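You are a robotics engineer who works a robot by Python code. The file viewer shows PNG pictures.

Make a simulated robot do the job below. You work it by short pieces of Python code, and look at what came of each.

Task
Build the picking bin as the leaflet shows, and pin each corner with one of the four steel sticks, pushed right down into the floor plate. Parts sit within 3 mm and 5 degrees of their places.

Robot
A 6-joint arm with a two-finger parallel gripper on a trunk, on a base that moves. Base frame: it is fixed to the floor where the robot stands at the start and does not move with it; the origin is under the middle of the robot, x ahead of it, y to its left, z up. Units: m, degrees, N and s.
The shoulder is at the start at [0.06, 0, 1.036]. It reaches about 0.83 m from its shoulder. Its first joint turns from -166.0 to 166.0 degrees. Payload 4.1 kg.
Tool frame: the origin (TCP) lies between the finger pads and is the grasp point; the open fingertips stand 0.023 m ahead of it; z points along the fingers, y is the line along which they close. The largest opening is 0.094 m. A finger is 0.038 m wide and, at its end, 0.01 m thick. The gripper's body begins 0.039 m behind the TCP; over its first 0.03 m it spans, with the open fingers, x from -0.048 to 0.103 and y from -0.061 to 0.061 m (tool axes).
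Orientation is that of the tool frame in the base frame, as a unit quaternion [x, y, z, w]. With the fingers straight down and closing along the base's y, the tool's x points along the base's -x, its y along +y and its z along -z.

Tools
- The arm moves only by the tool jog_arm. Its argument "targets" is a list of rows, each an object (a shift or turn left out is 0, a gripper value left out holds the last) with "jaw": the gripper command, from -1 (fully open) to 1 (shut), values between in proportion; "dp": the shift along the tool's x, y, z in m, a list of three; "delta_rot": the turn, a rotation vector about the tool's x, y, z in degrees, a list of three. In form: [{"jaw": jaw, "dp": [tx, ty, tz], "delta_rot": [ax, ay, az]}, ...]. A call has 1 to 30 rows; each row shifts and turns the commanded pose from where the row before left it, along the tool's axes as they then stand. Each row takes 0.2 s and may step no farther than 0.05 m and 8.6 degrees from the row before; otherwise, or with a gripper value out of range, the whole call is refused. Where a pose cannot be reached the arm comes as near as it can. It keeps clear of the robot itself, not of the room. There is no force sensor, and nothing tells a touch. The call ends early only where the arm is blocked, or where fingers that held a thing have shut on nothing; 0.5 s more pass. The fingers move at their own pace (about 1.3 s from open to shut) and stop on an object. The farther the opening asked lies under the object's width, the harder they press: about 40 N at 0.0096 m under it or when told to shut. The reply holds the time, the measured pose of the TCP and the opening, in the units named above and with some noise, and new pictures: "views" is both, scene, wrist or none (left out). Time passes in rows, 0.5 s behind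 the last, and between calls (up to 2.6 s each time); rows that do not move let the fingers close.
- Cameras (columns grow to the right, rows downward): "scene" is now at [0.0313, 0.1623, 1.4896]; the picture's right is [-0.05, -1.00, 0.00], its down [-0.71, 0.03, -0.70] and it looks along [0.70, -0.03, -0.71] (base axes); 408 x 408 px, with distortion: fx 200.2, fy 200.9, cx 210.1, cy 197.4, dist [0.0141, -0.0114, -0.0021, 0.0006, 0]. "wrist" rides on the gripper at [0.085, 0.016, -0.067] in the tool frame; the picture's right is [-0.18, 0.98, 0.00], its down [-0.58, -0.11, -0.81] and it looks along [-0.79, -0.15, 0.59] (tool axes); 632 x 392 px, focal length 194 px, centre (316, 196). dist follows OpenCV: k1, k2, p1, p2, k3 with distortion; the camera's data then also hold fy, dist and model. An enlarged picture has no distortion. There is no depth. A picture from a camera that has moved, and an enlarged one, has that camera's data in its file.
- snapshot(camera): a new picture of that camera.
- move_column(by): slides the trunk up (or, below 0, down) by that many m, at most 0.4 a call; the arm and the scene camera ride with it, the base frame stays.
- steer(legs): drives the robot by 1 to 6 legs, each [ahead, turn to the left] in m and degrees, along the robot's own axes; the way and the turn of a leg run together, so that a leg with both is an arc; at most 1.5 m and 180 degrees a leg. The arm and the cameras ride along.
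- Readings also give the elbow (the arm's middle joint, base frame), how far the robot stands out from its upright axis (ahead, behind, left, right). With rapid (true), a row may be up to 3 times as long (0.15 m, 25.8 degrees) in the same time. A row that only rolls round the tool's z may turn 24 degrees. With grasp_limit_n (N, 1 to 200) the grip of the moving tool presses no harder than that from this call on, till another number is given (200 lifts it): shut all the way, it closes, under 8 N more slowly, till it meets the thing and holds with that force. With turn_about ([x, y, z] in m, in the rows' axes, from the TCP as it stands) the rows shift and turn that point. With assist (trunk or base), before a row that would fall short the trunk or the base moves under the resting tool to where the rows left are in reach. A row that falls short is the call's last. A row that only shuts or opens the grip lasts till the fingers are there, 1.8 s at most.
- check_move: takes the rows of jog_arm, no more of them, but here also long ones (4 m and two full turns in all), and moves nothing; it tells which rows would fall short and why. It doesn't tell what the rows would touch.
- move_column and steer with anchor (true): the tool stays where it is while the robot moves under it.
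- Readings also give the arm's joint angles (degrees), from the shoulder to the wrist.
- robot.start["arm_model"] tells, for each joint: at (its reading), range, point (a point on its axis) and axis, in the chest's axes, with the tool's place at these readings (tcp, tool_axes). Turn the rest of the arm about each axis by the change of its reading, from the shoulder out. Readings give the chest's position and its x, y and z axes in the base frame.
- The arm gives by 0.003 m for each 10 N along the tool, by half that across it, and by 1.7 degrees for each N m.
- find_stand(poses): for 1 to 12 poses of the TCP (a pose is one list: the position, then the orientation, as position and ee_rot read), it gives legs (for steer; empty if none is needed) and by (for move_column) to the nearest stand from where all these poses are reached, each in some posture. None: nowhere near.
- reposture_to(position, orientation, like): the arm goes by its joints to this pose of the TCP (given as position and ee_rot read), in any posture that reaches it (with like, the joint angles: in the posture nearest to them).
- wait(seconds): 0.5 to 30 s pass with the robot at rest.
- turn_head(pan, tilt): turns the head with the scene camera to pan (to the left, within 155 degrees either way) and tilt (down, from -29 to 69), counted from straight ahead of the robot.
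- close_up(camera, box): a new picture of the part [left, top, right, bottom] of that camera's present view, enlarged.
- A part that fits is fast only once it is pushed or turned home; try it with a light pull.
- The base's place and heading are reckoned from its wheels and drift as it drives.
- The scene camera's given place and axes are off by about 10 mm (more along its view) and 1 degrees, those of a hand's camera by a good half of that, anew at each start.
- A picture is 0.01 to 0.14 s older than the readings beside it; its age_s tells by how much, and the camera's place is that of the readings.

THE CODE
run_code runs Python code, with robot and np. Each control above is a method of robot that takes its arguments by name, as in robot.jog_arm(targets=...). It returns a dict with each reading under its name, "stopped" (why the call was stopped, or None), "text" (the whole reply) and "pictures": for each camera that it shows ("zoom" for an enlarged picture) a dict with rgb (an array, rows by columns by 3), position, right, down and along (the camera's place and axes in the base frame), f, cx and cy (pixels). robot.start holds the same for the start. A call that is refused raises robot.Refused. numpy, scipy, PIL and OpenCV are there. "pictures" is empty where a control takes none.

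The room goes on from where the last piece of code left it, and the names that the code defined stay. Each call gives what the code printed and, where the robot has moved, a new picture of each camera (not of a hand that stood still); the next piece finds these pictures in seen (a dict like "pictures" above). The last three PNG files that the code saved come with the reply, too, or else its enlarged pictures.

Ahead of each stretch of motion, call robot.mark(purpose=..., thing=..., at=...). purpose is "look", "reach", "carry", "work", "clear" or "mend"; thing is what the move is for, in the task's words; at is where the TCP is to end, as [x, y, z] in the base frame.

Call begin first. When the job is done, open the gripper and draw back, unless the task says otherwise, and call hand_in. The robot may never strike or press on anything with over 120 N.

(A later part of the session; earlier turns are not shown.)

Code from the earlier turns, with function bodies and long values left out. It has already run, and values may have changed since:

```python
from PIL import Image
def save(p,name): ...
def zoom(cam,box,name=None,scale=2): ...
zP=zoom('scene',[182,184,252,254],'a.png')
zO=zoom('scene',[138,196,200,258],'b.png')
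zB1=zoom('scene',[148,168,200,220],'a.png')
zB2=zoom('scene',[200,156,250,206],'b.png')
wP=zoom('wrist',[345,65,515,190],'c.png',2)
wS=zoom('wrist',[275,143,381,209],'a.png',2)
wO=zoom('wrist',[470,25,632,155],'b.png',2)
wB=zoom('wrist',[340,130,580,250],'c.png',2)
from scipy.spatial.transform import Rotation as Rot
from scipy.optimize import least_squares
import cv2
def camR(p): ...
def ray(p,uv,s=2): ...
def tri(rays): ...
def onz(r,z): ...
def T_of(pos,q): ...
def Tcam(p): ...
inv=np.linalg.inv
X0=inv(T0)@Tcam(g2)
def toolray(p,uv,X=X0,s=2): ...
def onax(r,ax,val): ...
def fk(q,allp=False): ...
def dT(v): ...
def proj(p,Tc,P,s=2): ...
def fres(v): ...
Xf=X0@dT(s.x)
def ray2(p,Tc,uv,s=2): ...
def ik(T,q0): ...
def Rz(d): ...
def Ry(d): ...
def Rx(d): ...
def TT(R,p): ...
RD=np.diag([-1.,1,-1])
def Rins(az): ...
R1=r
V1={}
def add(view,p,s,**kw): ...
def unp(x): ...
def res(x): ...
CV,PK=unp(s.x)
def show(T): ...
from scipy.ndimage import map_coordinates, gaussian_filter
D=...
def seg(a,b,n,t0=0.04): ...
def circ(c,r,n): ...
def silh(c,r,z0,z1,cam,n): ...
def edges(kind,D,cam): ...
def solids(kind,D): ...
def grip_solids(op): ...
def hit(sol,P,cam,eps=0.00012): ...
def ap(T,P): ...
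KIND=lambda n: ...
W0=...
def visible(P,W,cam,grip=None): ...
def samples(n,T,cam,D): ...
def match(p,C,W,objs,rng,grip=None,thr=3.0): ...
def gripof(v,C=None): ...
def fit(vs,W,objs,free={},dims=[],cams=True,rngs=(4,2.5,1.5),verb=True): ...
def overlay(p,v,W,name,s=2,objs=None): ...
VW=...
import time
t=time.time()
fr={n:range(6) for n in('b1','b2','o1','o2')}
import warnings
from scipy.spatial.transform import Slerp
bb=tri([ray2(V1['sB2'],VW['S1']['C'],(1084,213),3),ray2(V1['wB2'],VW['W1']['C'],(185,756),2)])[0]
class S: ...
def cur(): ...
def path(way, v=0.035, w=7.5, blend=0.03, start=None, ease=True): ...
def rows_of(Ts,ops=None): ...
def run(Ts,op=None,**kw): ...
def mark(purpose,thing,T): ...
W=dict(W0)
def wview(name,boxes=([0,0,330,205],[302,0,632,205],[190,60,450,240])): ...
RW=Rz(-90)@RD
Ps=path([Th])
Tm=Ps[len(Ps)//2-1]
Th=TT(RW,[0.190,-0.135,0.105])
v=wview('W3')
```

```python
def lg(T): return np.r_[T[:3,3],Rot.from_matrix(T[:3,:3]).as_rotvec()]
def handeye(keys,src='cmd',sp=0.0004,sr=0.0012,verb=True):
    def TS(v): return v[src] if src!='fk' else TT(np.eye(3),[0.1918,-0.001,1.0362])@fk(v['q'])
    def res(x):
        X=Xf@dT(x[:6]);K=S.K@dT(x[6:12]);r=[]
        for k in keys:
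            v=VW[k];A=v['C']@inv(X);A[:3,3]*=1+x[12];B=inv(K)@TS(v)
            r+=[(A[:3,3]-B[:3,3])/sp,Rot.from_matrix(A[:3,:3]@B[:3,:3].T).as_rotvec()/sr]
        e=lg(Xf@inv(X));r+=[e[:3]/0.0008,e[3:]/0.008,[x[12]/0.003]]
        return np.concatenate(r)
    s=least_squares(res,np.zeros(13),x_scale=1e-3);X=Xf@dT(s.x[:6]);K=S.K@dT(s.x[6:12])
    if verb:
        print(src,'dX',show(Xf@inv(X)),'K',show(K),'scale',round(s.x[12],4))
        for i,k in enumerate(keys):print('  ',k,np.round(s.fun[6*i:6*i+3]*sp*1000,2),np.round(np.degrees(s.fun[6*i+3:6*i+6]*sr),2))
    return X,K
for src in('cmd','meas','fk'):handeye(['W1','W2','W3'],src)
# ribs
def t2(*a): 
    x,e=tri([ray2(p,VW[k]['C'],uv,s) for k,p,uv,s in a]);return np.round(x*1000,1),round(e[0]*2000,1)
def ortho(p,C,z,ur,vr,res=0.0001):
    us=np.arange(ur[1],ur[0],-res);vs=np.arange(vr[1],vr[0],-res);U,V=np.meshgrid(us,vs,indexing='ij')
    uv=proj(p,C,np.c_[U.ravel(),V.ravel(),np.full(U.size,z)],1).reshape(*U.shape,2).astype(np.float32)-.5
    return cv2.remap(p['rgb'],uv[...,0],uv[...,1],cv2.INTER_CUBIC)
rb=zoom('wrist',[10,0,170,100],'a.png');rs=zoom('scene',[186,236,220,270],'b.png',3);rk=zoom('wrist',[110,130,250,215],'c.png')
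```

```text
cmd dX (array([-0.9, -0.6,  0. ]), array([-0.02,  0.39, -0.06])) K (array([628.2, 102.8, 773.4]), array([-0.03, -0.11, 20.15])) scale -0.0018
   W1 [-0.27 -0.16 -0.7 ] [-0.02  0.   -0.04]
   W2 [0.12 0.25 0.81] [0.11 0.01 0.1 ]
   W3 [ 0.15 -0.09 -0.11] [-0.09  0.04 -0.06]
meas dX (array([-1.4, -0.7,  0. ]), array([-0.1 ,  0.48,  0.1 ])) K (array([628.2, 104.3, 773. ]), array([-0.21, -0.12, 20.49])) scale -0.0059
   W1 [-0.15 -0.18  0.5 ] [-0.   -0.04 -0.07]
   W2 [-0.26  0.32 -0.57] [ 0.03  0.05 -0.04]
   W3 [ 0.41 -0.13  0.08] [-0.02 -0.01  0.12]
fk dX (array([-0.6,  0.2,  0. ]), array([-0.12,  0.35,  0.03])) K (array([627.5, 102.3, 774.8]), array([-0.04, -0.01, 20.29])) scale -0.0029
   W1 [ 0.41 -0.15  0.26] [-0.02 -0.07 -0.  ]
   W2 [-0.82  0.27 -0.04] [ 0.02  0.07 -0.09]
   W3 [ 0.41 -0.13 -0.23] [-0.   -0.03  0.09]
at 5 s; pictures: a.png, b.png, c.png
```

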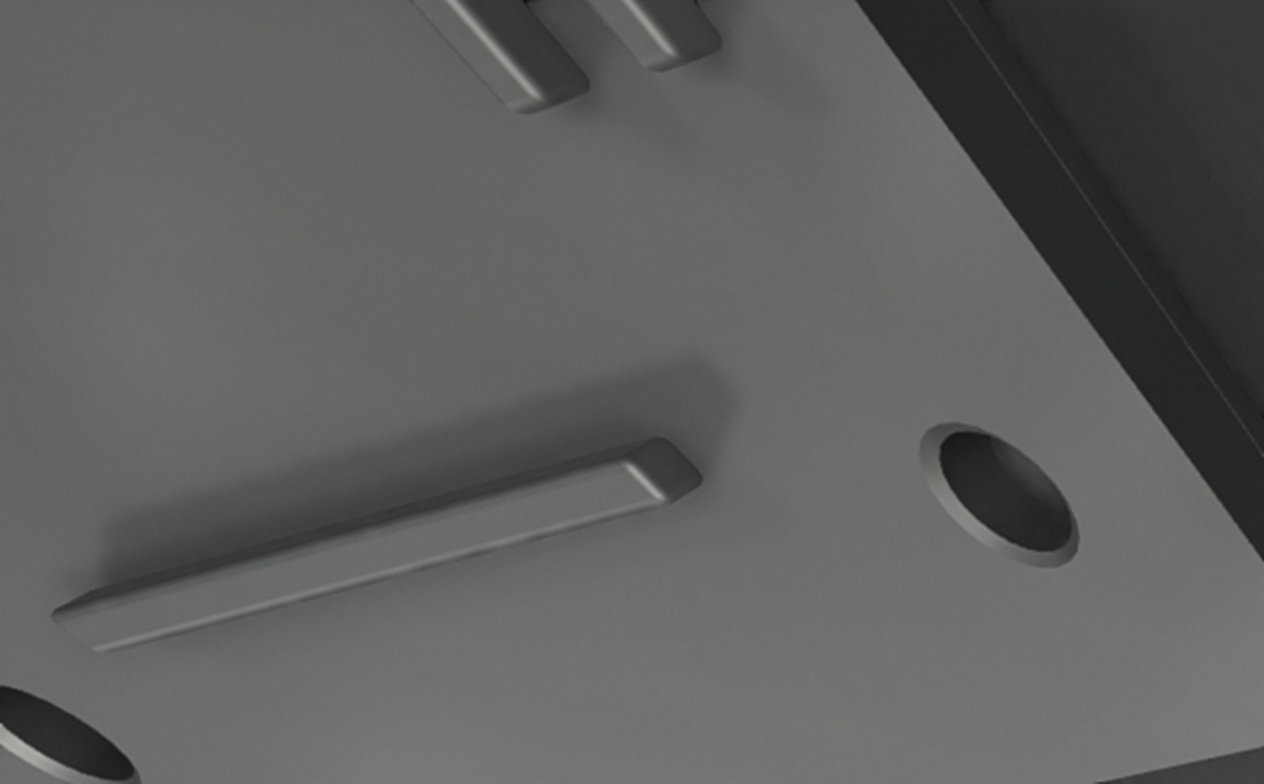

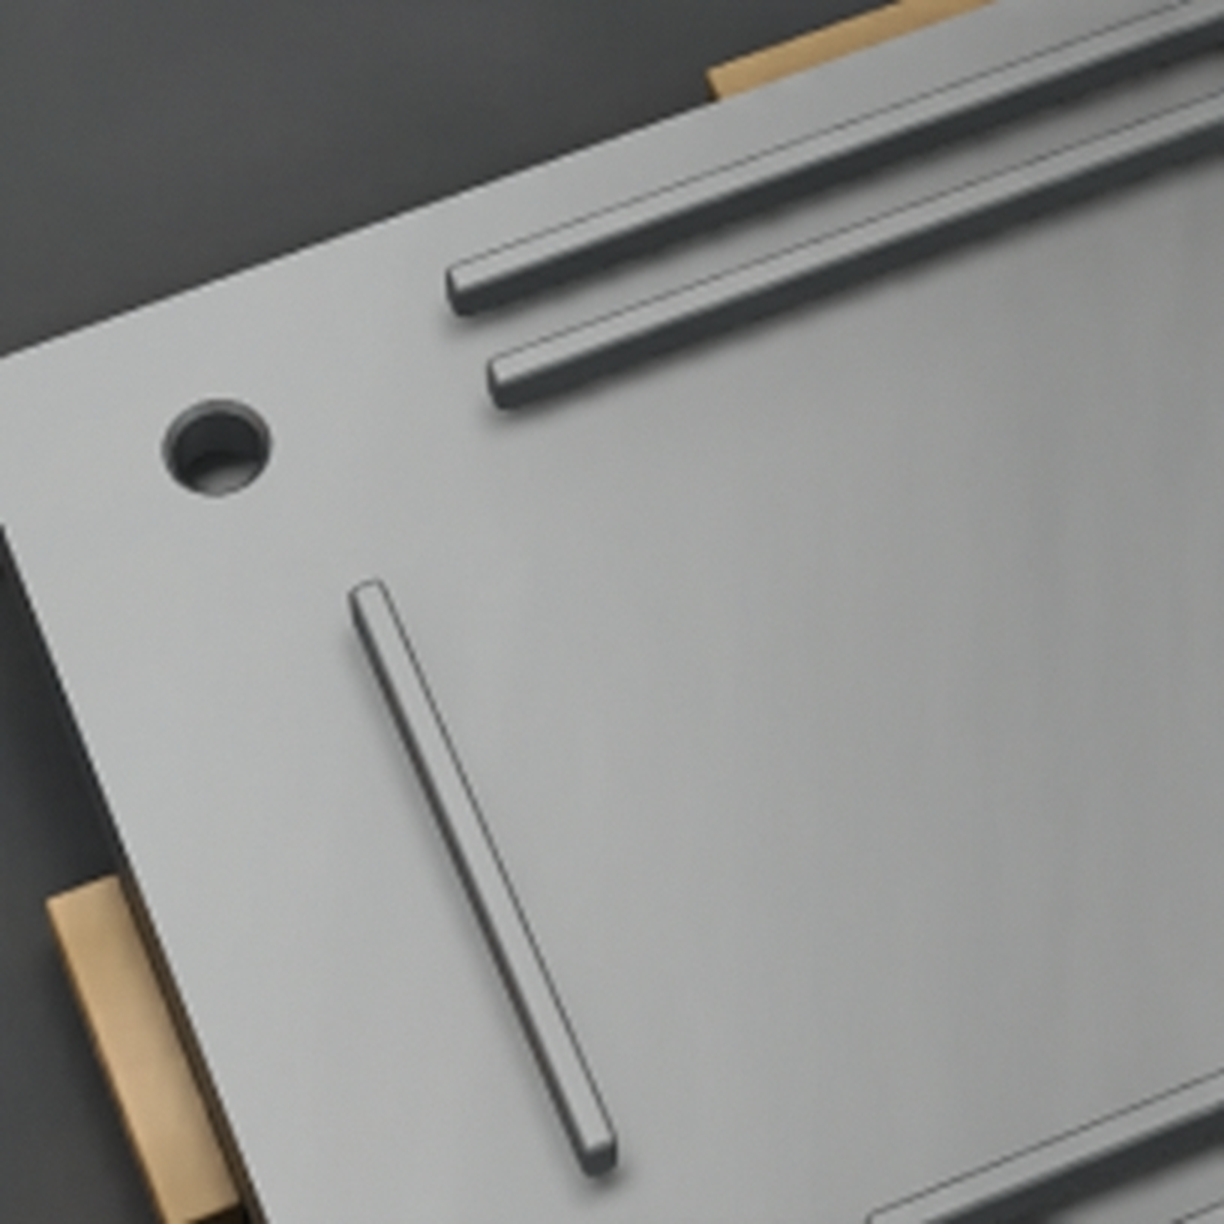

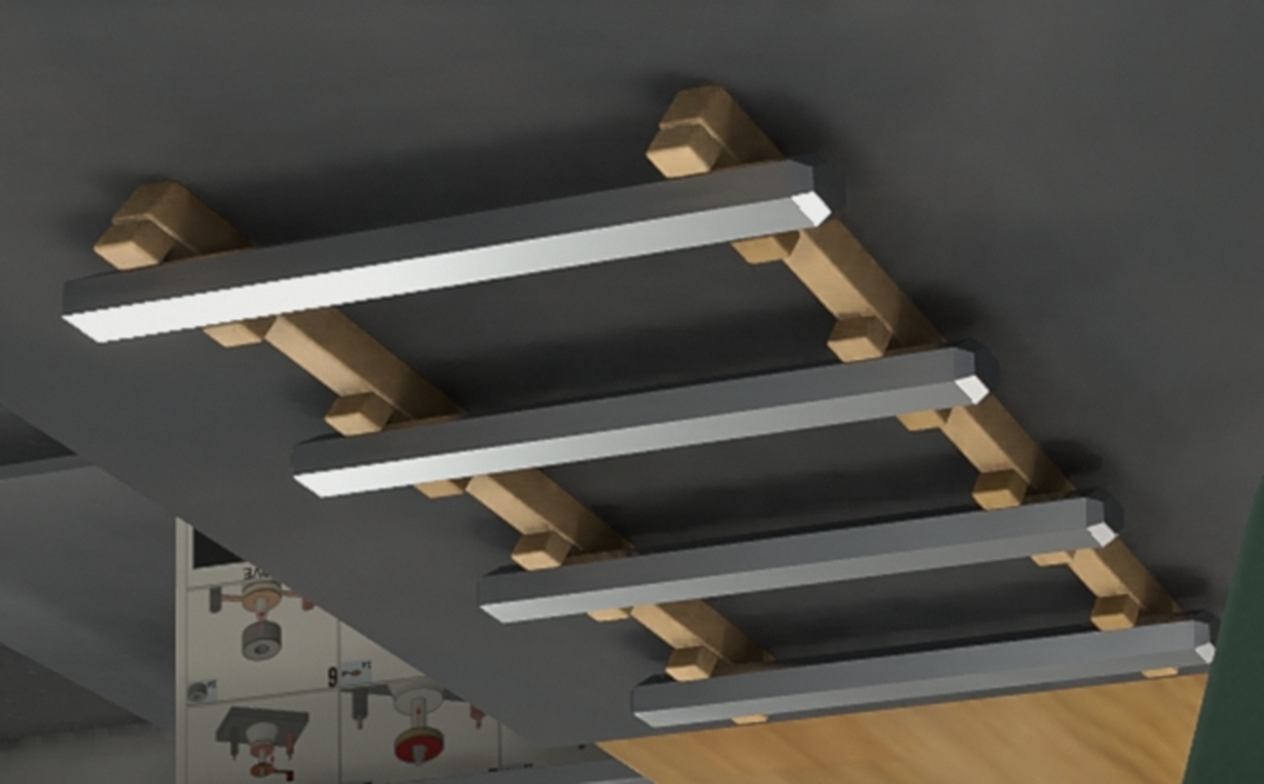

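```python
def pz(p,k,uv,z,s=2): return np.round(onz(ray2(p,VW[k]['C'],uv,s),z)*1000,1)
def pa(p,k,uv,ax,val,s=2): return np.round(onax(ray2(p,VW[k]['C'],uv,s),ax,val)*1000,1)
print('rib base',[pz(rb,'W3',uv,0) for uv in[(664,436),(705,481),(591,87),(723,44),(400,507)]])
print('rib top',[pa(rb,'W3',uv,0,0.035) for uv in[(625,458),(668,503)]])
for z in(.004,.005):
  print(z,[pz(rs,'S1',uv,z,3) for uv in[(800,141),(800,166),(800,247),(800,272),(500,873),(468,873)]])
print([pz(rs,'S1',uv,0,3) for uv in[(800,194),(800,301)]])
print('hole',[pz(rb,'W3',uv,0) for uv in[(919,447),(1080,540)]],[pz(rb,'W3',uv,-.001) for uv in[(939,452),(1073,532)]])
print('plate line',pa(rb,'W3',(1100,220),0,.08),pa(rb,'W3',(1100,335),0,.08))
print('rack',[pz(rk,'W3',uv,-.014) for uv in[(680,91),(722,84),(140,185),(176,180)]])
print([pa(rk,'W3',uv,0,.042) for uv in[(722,84),(699,120),(686,148),(709,173)]])
print(t2(('W3',rk,(678,162),2),('W1',V1['wS'],(927,446),2)),t2(('W3',rk,(126,256),2),('W1',V1['wS'],(769,121),2)))
print('chamfer',[pz(rk,'W3',uv,.001) for uv in[(791,200),(816,227)]],[pa(rk,'W3',uv,0,.051) for uv in[(814,191),(831,209)]])
```

```text
rib base [array([ 34.5, -79.9,   0. ]), array([ 34.3, -83.6,   0. ]), array([ 54.8, -59.7,   0. ]), array([ 67.8, -59.7,   0. ]), array([  3.5, -79.9,   0. ])]
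rib top [array([ 35. , -79.8,   5.7]), array([ 35. , -83.4,   5.8])]
0.004 [array([69.5, 16. ,  4. ]), array([66.4, 17.3,  4. ]), array([56.6, 21.4,  4. ]), array([53.6, 22.7,  4. ]), array([-1.3, 79.9,  4. ]), array([-0., 83.,  4.])]
0.005 [array([68.9, 16.3,  5. ]), array([65.8, 17.6,  5. ]), array([56. , 21.7,  5. ]), array([53. , 22.9,  5. ]), array([-1.8, 80.1,  5. ]), array([-0.5, 83.2,  5. ])]
[array([65.4, 17.8,  0. ]), array([52.5, 23.2,  0. ])]
hole [array([ 56.6, -85.1,   0. ]), array([ 64.4, -94.4,   0. ])] [array([ 57.2, -85.9,  -1. ]), array([ 63.5, -94. ,  -1. ])]
plate line [ 80.  -75.5 -10.4] [ 80.  -81.1  -0.6]
rack [array([  32.3, -165.7,  -14. ]), array([  38.1, -165.7,  -14. ]), array([ -47.9, -165.6,  -14. ]), array([ -42.4, -165.8,  -14. ])]
[array([  42. , -163.1,   -9.8]), array([  42. , -162.9,   -2.9]), array([  42. , -163.3,    1.7]), array([  42. , -167. ,    1.7])]
(array([  34.9, -167.7,   -3. ]), np.float64(0.6)) (array([ -45. , -167.8,   -2.6]), np.float64(0.3))
chamfer [array([  48. , -173.1,    1. ]), array([  48.1, -177.5,    1. ])] [array([  51. , -172.9,    0.2]), array([  51. , -175.9,    0.1])]
at 5 s; pictures: none, as the robot has not moved
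```

```python
S.X,S.K=handeye(['W1','W2','W3'],'cmd',verb=False)
for k in VW:
    if k[0]=='W':VW[k]['grip']=(inv(S.X),VW[k]['grip'][1])
Tg=TT(RW,[0.190,-0.135,0.050])
Ps=path([Tg],v=0.025);run(Ps+[Tg],op=[0.036]*len(Ps)+[0.0])
v=wview('W4')
fit([v],W,[n for n in W if n!='b2'],rngs=(8,4,2,1.5));print(show(v['C']@inv(S.X)),show(cur()))
for p,n in zip(v['pics'],'abc'):overlay(p,v,W,n+'.png')
```

```text
5 rows; stopped None | cmd kit [ 190. -135.   50.] | meas-cmd (kit mm) [-0.4  4.5  1.2] rot [-0.16 -0.02  0.37] | op 0.0078 q [-4.2, 62.9, 0.0, 58.3, -0.1, 58.7, 74.1] chest [0.1917, -0.001, 1.0362]
n 380 med px 0.156 sd*1e3 [0.1  0.05 0.04 0.24 0.43 0.41]
(array([ 189.1, -134.6,   51.1]), array([179.87,   0.15,  90.06])) (array([ 190., -135.,   50.]), array([180.,   0.,  90.]))
at 7 s; pictures: scene, wrist, a.png, b.png, c.png
```

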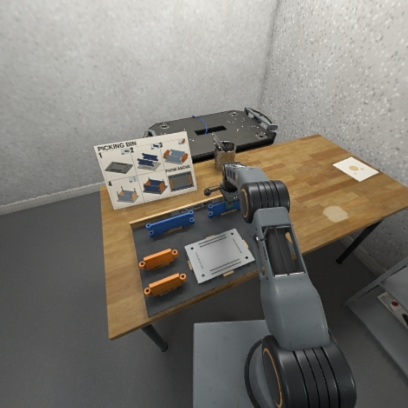

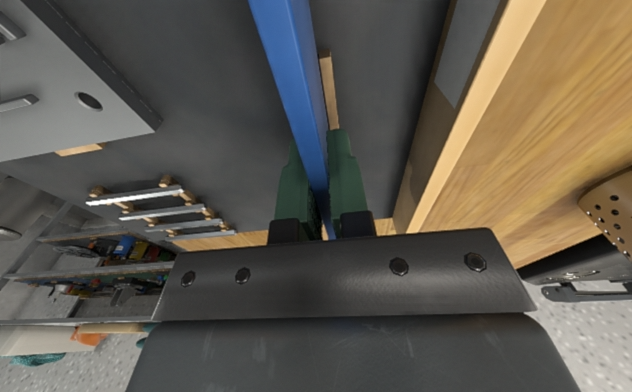

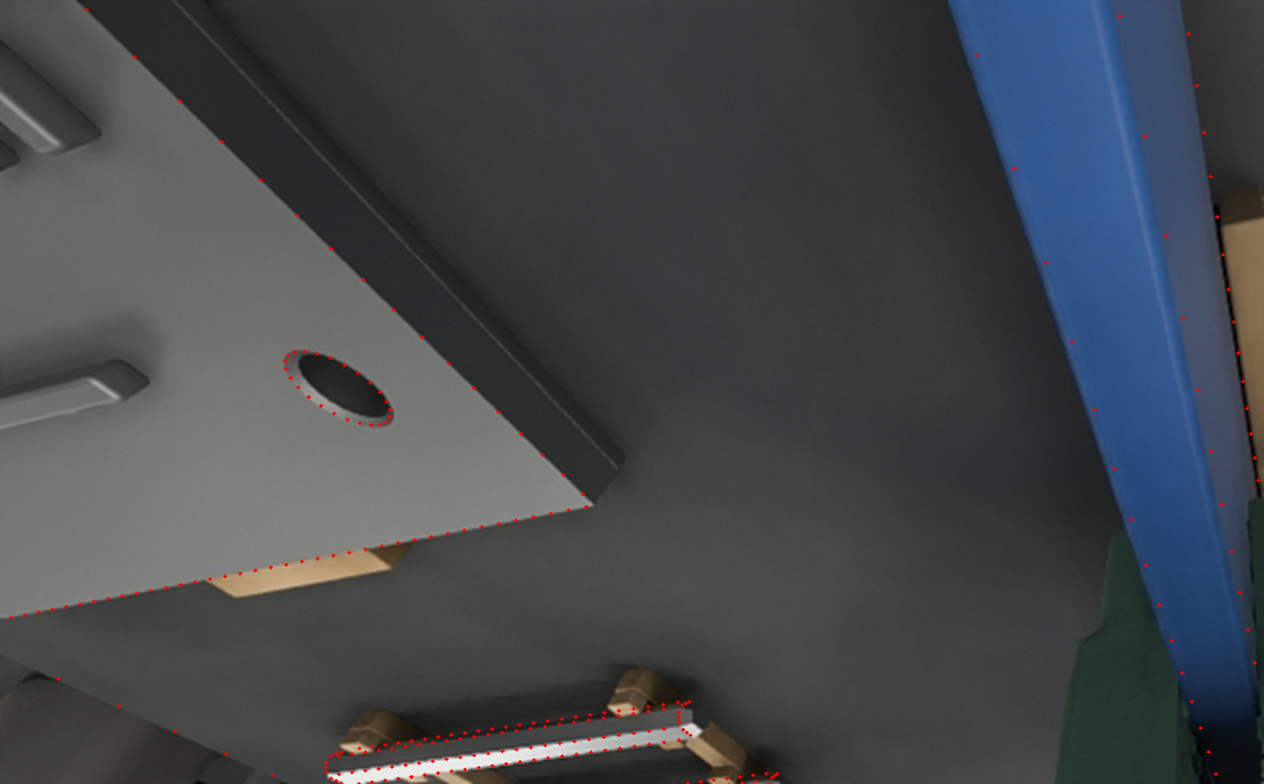

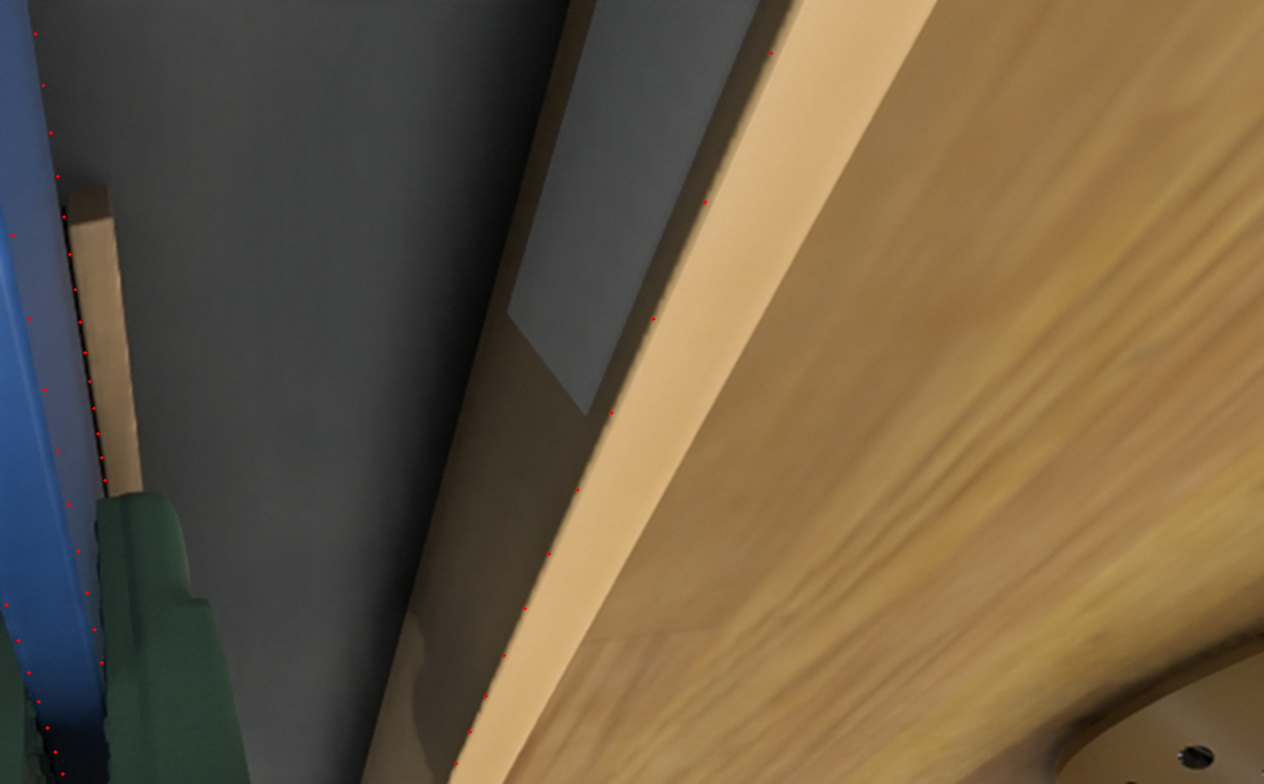

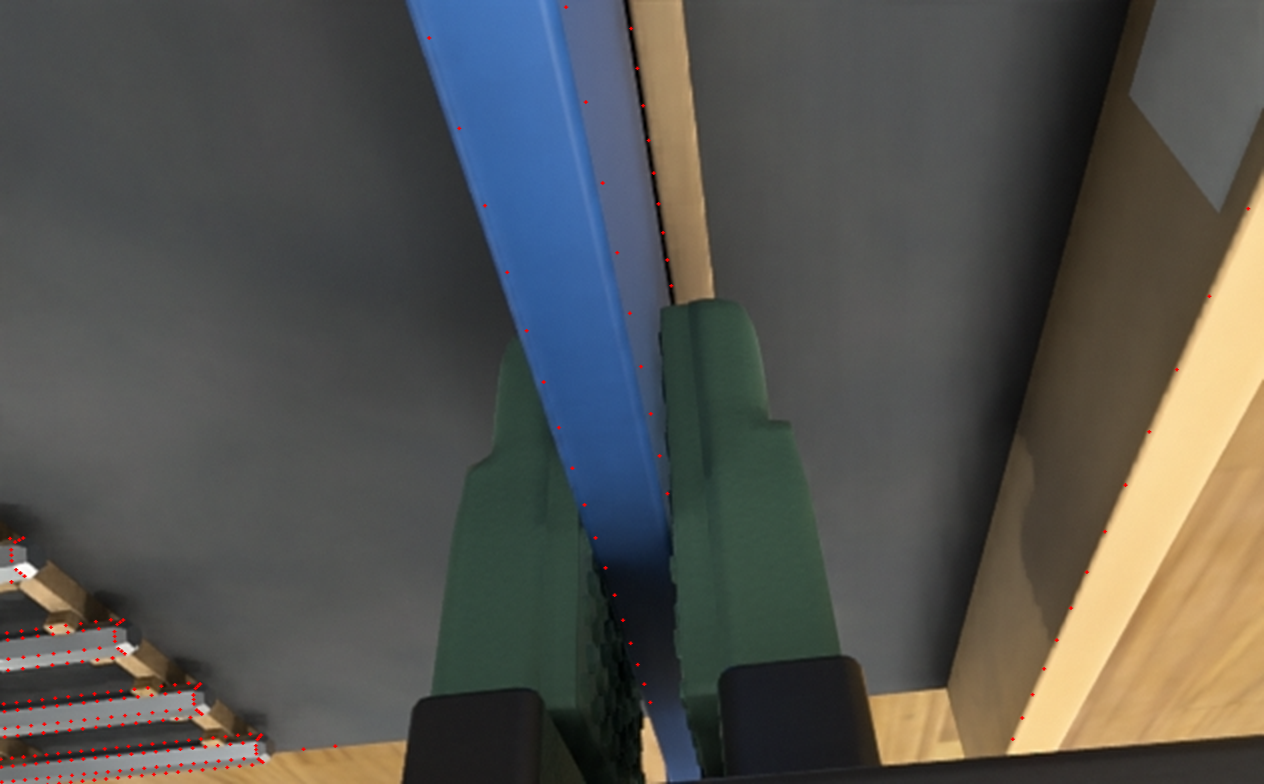

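```python
A4=VW['W4']['C']@inv(S.X)
Wb=TT(np.eye(3),[0.1896,-0.1351,-0.0138]);S.G=inv(TT(RW,A4[:3,3]))@Wb;print(S.G)
Tp=TT(np.eye(3),[-0.06,0,0.0002])@inv(S.G)
up=lambda T,dz=0,du=0,dv=0:TT(T[:3,:3],T[:3,3]+[du,dv,dz])
mark('carry','first blue long wall',Tp)
run(path([up(Tg,0.055),up(Tp,0.04),up(Tp,0.012)],blend=0.025))
def sview(name,boxes):
    pics=[zoom('scene',list(b)) for b in boxes]
    C=VW['S1']['C'].copy() if not hasattr(S,'CS') else S.CS.copy()
    C[2,3]+=S.r['chest position'][2]-1.0362
    v=dict(pics=pics,C=C,grip=(inv(C)@cur(),S.op));VW[name]=v;return v
def sbox(P,h=17):
    C=VW['S1']['C'];u=proj(dict(f=200.5,cx=210.1,cy=197.4),C,np.array(P,float),1)[0]
    return [int(round(u[0]-h)),int(round(u[1]-h)),int(round(u[0]+h)),int(round(u[1]+h))]
W['b2']=cur()@S.G
v=wview('W5')
fit([v],W,[n for n in W if n!='b2'],rngs=(8,4,2,1.5));print(show(v['C']@inv(S.X)),show(cur()))
W['b2']=v['C']@inv(S.X)@S.G;print('wall by wrist',show(W['b2']))
sv=sview('S5',[[181,219,259,297],[130,238,198,306],[140,194,200,254],sbox([-.06,.07,.03]),sbox([-.06,-.07,.03])])
fit([sv],W,['p','o1','o2','b1','m'],rngs=(4,2,1.5));print(show(sv['C']),show(VW['S1']['C']))
overlay(v['pics'][2],v,W,'a.png');overlay(sv['pics'][3],sv,W,'b.png',3);overlay(sv['pics'][4],sv,W,'c.png',3)
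```

```text
[[-0.      1.      0.     -0.0005]
 [ 1.      0.      0.      0.0005]
 [ 0.      0.     -1.      0.0649]
 [ 0.      0.      0.      1.    ]]
12 rows; stopped None | cmd kit [-60.5   0.5  77.1] | meas-cmd (kit mm) [-0.7  1.8 -1.6] rot [-0.23  0.07  0.37] | op 0.0077 q [-14.7, 21.5, 0.0, 132.3, -0.3, 26.1, 84.8] chest [0.1918, -0.001, 1.0362]
n 295 med px 0.102 sd*1e3 [0.12 0.05 0.06 0.18 0.44 0.36]
(array([-60.5,   1.1,  76. ]), array([179.99,   0.18,  90.  ])) (array([-60.5,   0.5,  77.1]), array([180.,   0.,  90.]))
wall by wrist (array([-60. ,   0.4,  11.1]), array([-0.18, -0.01,  0.  ]))
n 1426 med px 0.148 sd*1e3 [0.15 0.14 0.05 0.17 0.18 0.1 ]
(array([-356.3,  193.1,  707.3]), array([-134.85,   -0.28, -113.12])) (array([-355.3,  192.4,  707. ]), array([-134.86,   -0.27, -113.08]))
at 10 s; pictures: scene, wrist, a.png, b.png, c.png
```

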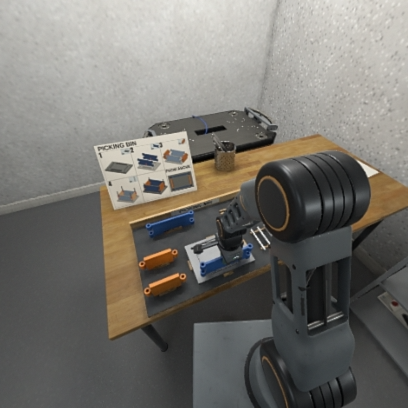

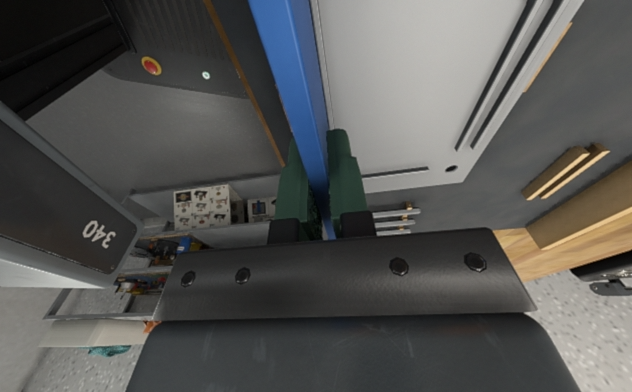

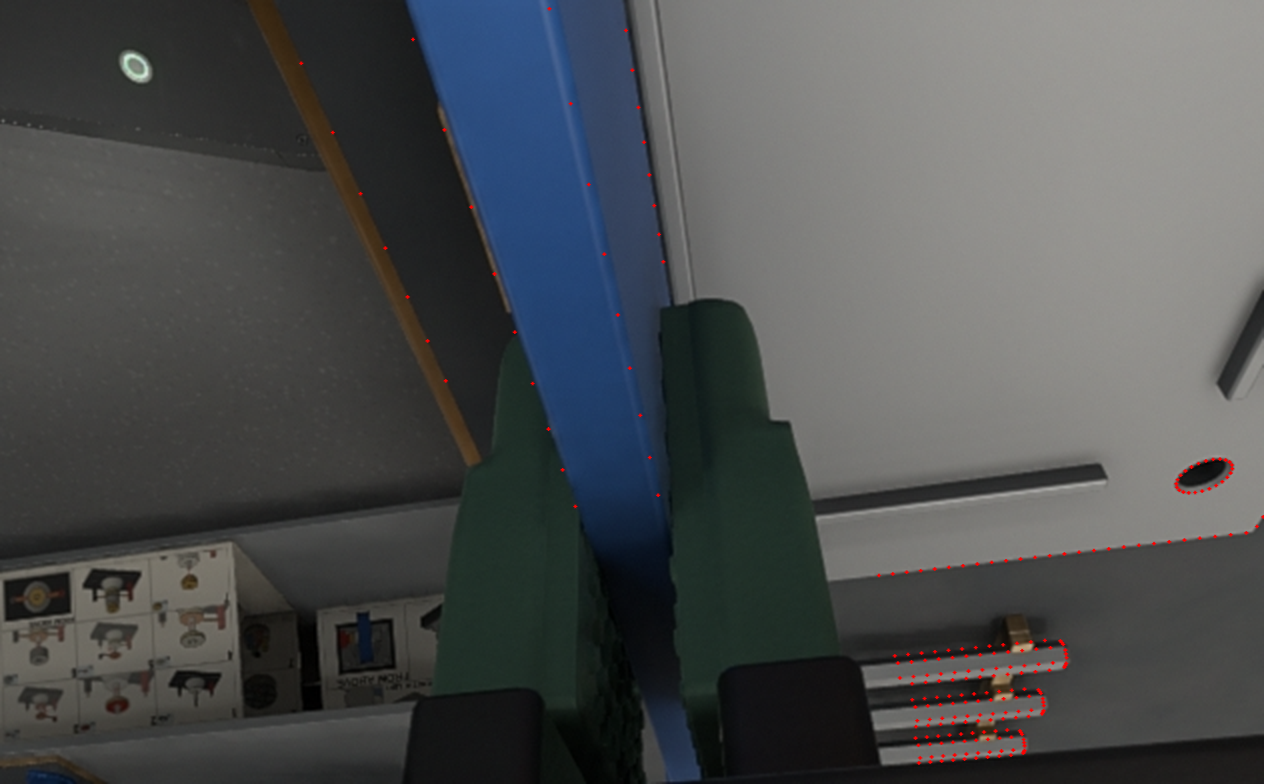

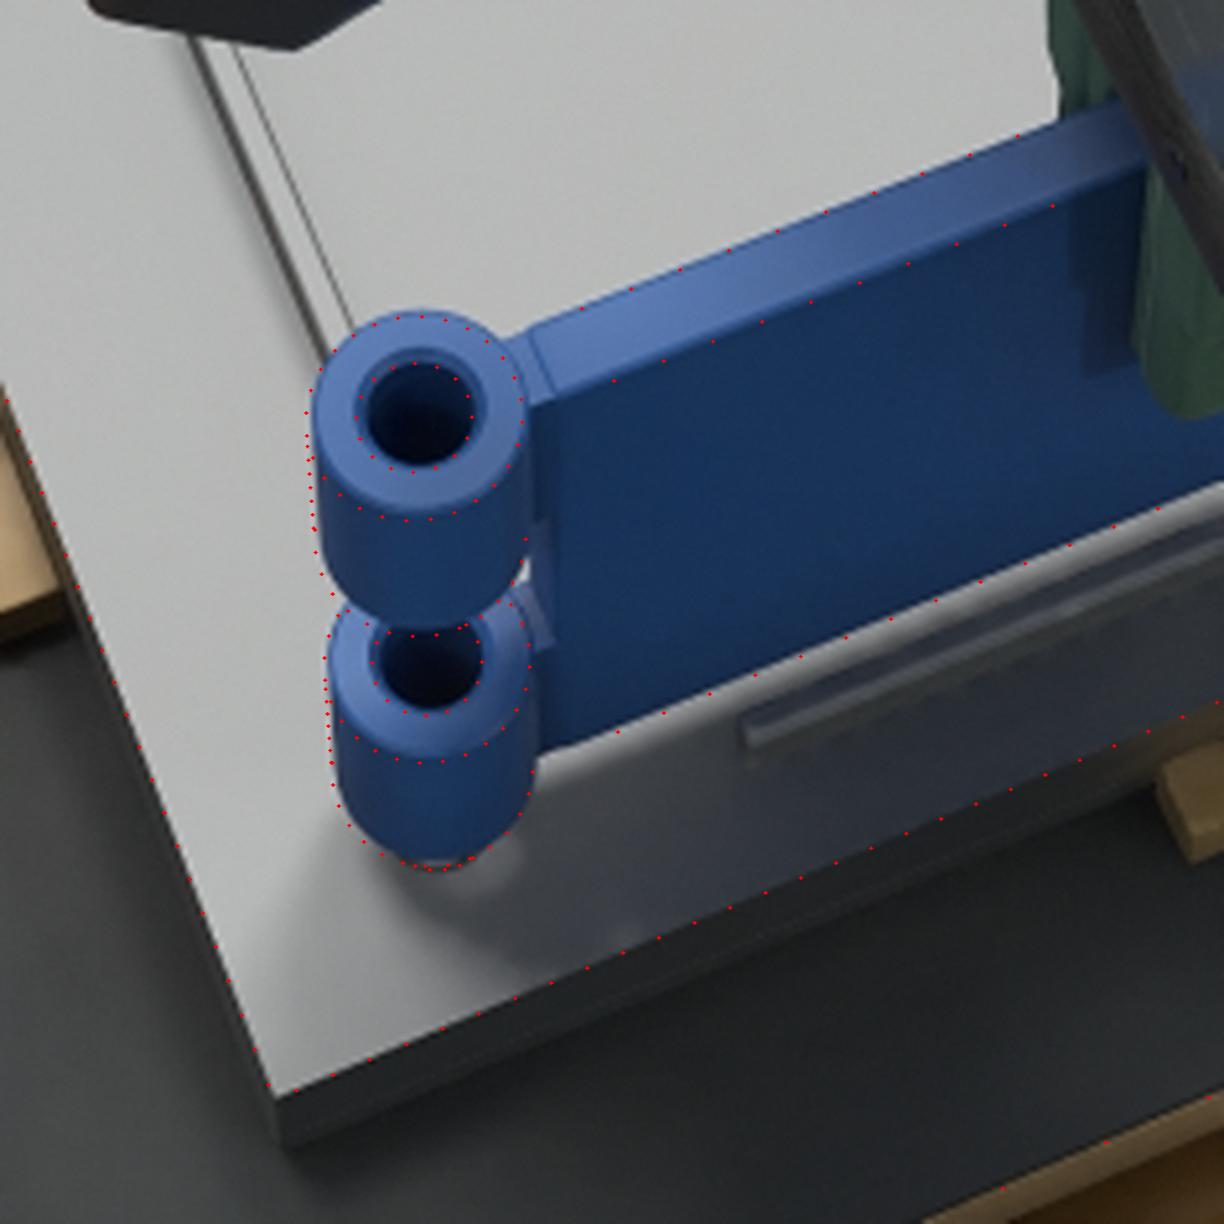

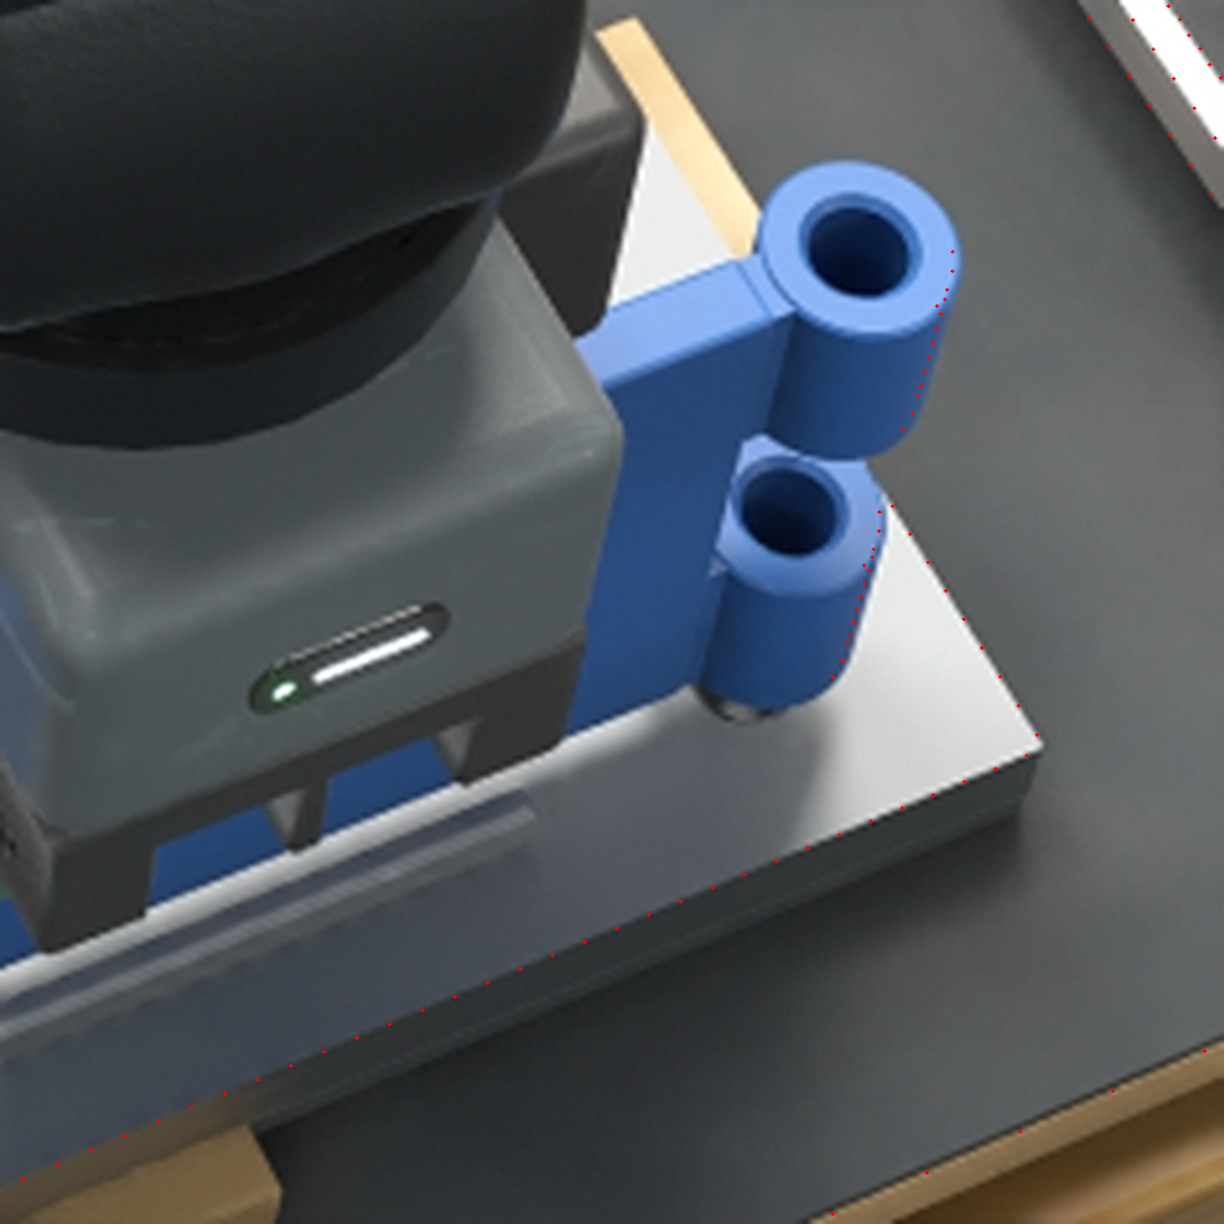

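```python
def grip_solids(op):
    S=[('b',[-.024,-.056,-.07],[.024,.056,-.037]),('b',[-.03,-.058,-.105],[.03,.058,-.05]),('c',[0,0],.043,-.22,-.1)]
    for s in(1,-1):
        a,b=sorted([s*(op/2-.0003),s*(op/2+.0125)]);S.append(('b',[-.0195,a,-.04],[.0195,b,.024]))
        a,b=sorted([s*(op/2-.0003),s*(op/2+.016)]);S.append(('b',[-.0195,a,-.06],[.0195,b,.004]))
    return S
CAMBOX=[('b',[.062,-.008,-.095],[.106,.04,-.045]),('b',[.03,-.005,-.115],[.085,.028,-.07])]
sv['grip']=sv['grip'][:2]+(CAMBOX,)
def sview(name,boxes):
    pics=[zoom('scene',list(b)) for b in boxes];C=S.CS.copy()
    v=dict(pics=pics,C=C,grip=(inv(C)@cur(),S.op,CAMBOX));VW[name]=v;return v
fit([v,sv],W,list(W),{'b2':range(6)},rngs=(6,4,2,1.5));print(show(W['b2']),show(v['C']@inv(S.X)),show(sv['C']));S.CS=sv['C'].copy()
print(show(S.X@inv(v['C'])@W['b2']))
overlay(v['pics'][2],v,W,'a.png');overlay(sv['pics'][3],sv,W,'b.png',2);overlay(sv['pics'][4],sv,W,'c.png',2)
```

```text
n 2399 med px 0.153 sd*1e3 [0.13 0.14 0.04 0.17 0.15 0.08 0.04 0.03 0.08 0.38 0.26 0.2 ]
(array([-60. ,  -0.2,  11. ]), array([-0.06, -0.02, -0.23])) (array([-60.6,   1.1,  75.9]), array([179.95,   0.18,  90.02])) (array([-356.2,  192.8,  707.4]), array([-134.86,   -0.26, -113.11]))
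(array([-1. ,  0.5, 64.9]), array([-179.88,   -0.03,   90.25]))
at 10 s; pictures: a.png, b.png, c.png
```

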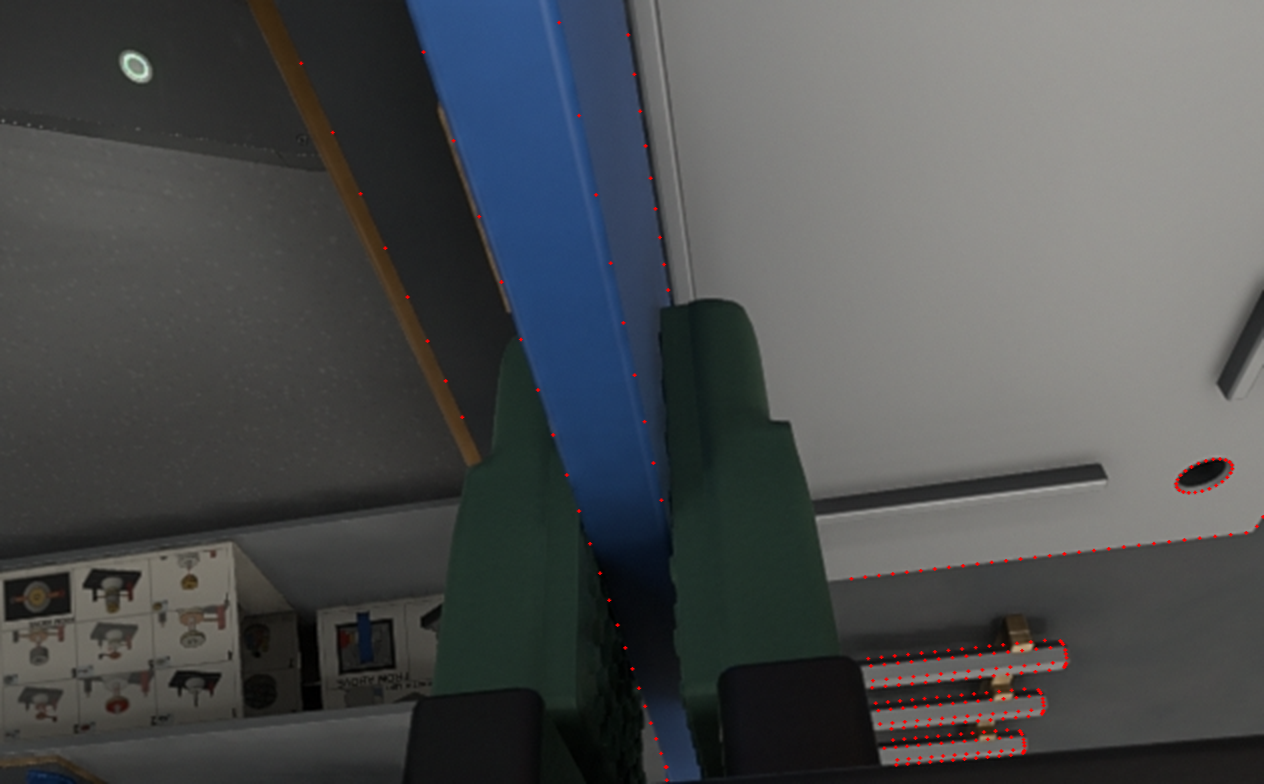

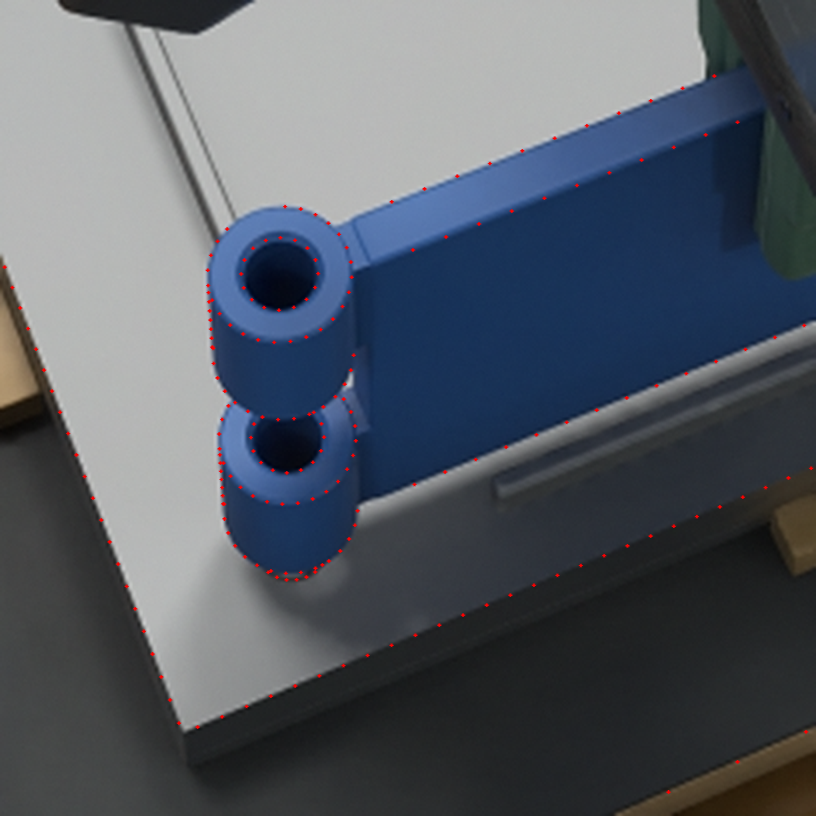

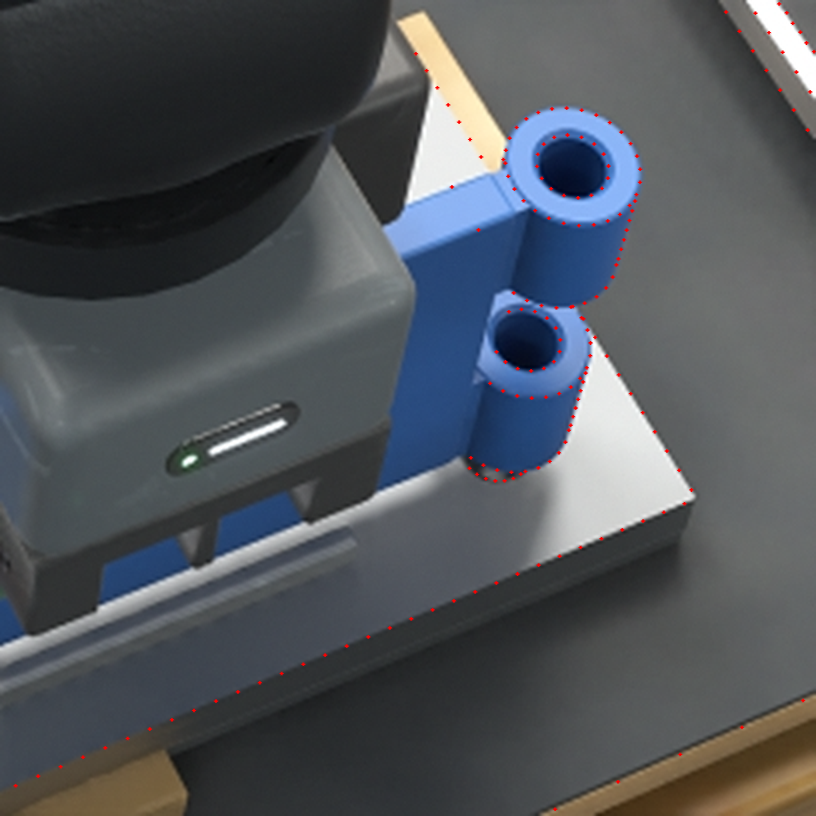

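```python
def corr(name,target): return target@inv(W[name])@cur()
Tt=corr('b2',TT(np.eye(3),[-.06,0,-0.0003]))
prev=cur();run(path([Tt],v=0.005));W['b2']=cur()@inv(prev)@W['b2']
v=wview('W6');sv=sview('S6',[[181,219,259,297],[130,238,198,306],[140,194,200,254],sbox([-.06,.07,.03]),sbox([-.06,-.07,.03])])
fit([v],W,[n for n in W if n!='b2'],rngs=(8,4,2))
fit([v,sv],W,list(W),{'b2':range(6)},rngs=(6,4,2,1.5));print(show(W['b2']),show(v['C']@inv(S.X)),show(sv['C']))
overlay(v['pics'][2],v,W,'a.png');overlay(sv['pics'][3],sv,W,'b.png',2);overlay(sv['pics'][4],sv,W,'c.png',2)
```

```text
4 rows; stopped None | cmd kit [-60.4   0.6  65.8] | meas-cmd (kit mm) [0.7 1.2 5.9] rot [-0.22 -0.04  0.14] | op 0.0077 q [-14.8, 22.6, 0.0, 132.0, -0.3, 25.3, 84.7] chest [0.1912, -0.0011, 1.0359]
n 149 med px 0.188 sd*1e3 [0.52 0.25 0.32 0.7  2.13 1.42]
n 1893 med px 0.158 sd*1e3 [0.14 0.15 0.04 0.18 0.16 0.09 0.1  0.07 0.13 0.86 1.23 0.45]
(array([-62.4,   2. ,   3.1]), array([0.52, 0.76, 0.55])) (array([-61.4,   3.6,  70.3]), array([179.3 ,  -1.61,  90.46])) (array([-357.2,  193.3,  707.7]), array([-134.81,   -0.27, -113.11]))
at 11 s; pictures: scene, wrist, a.png, b.png, c.png
```

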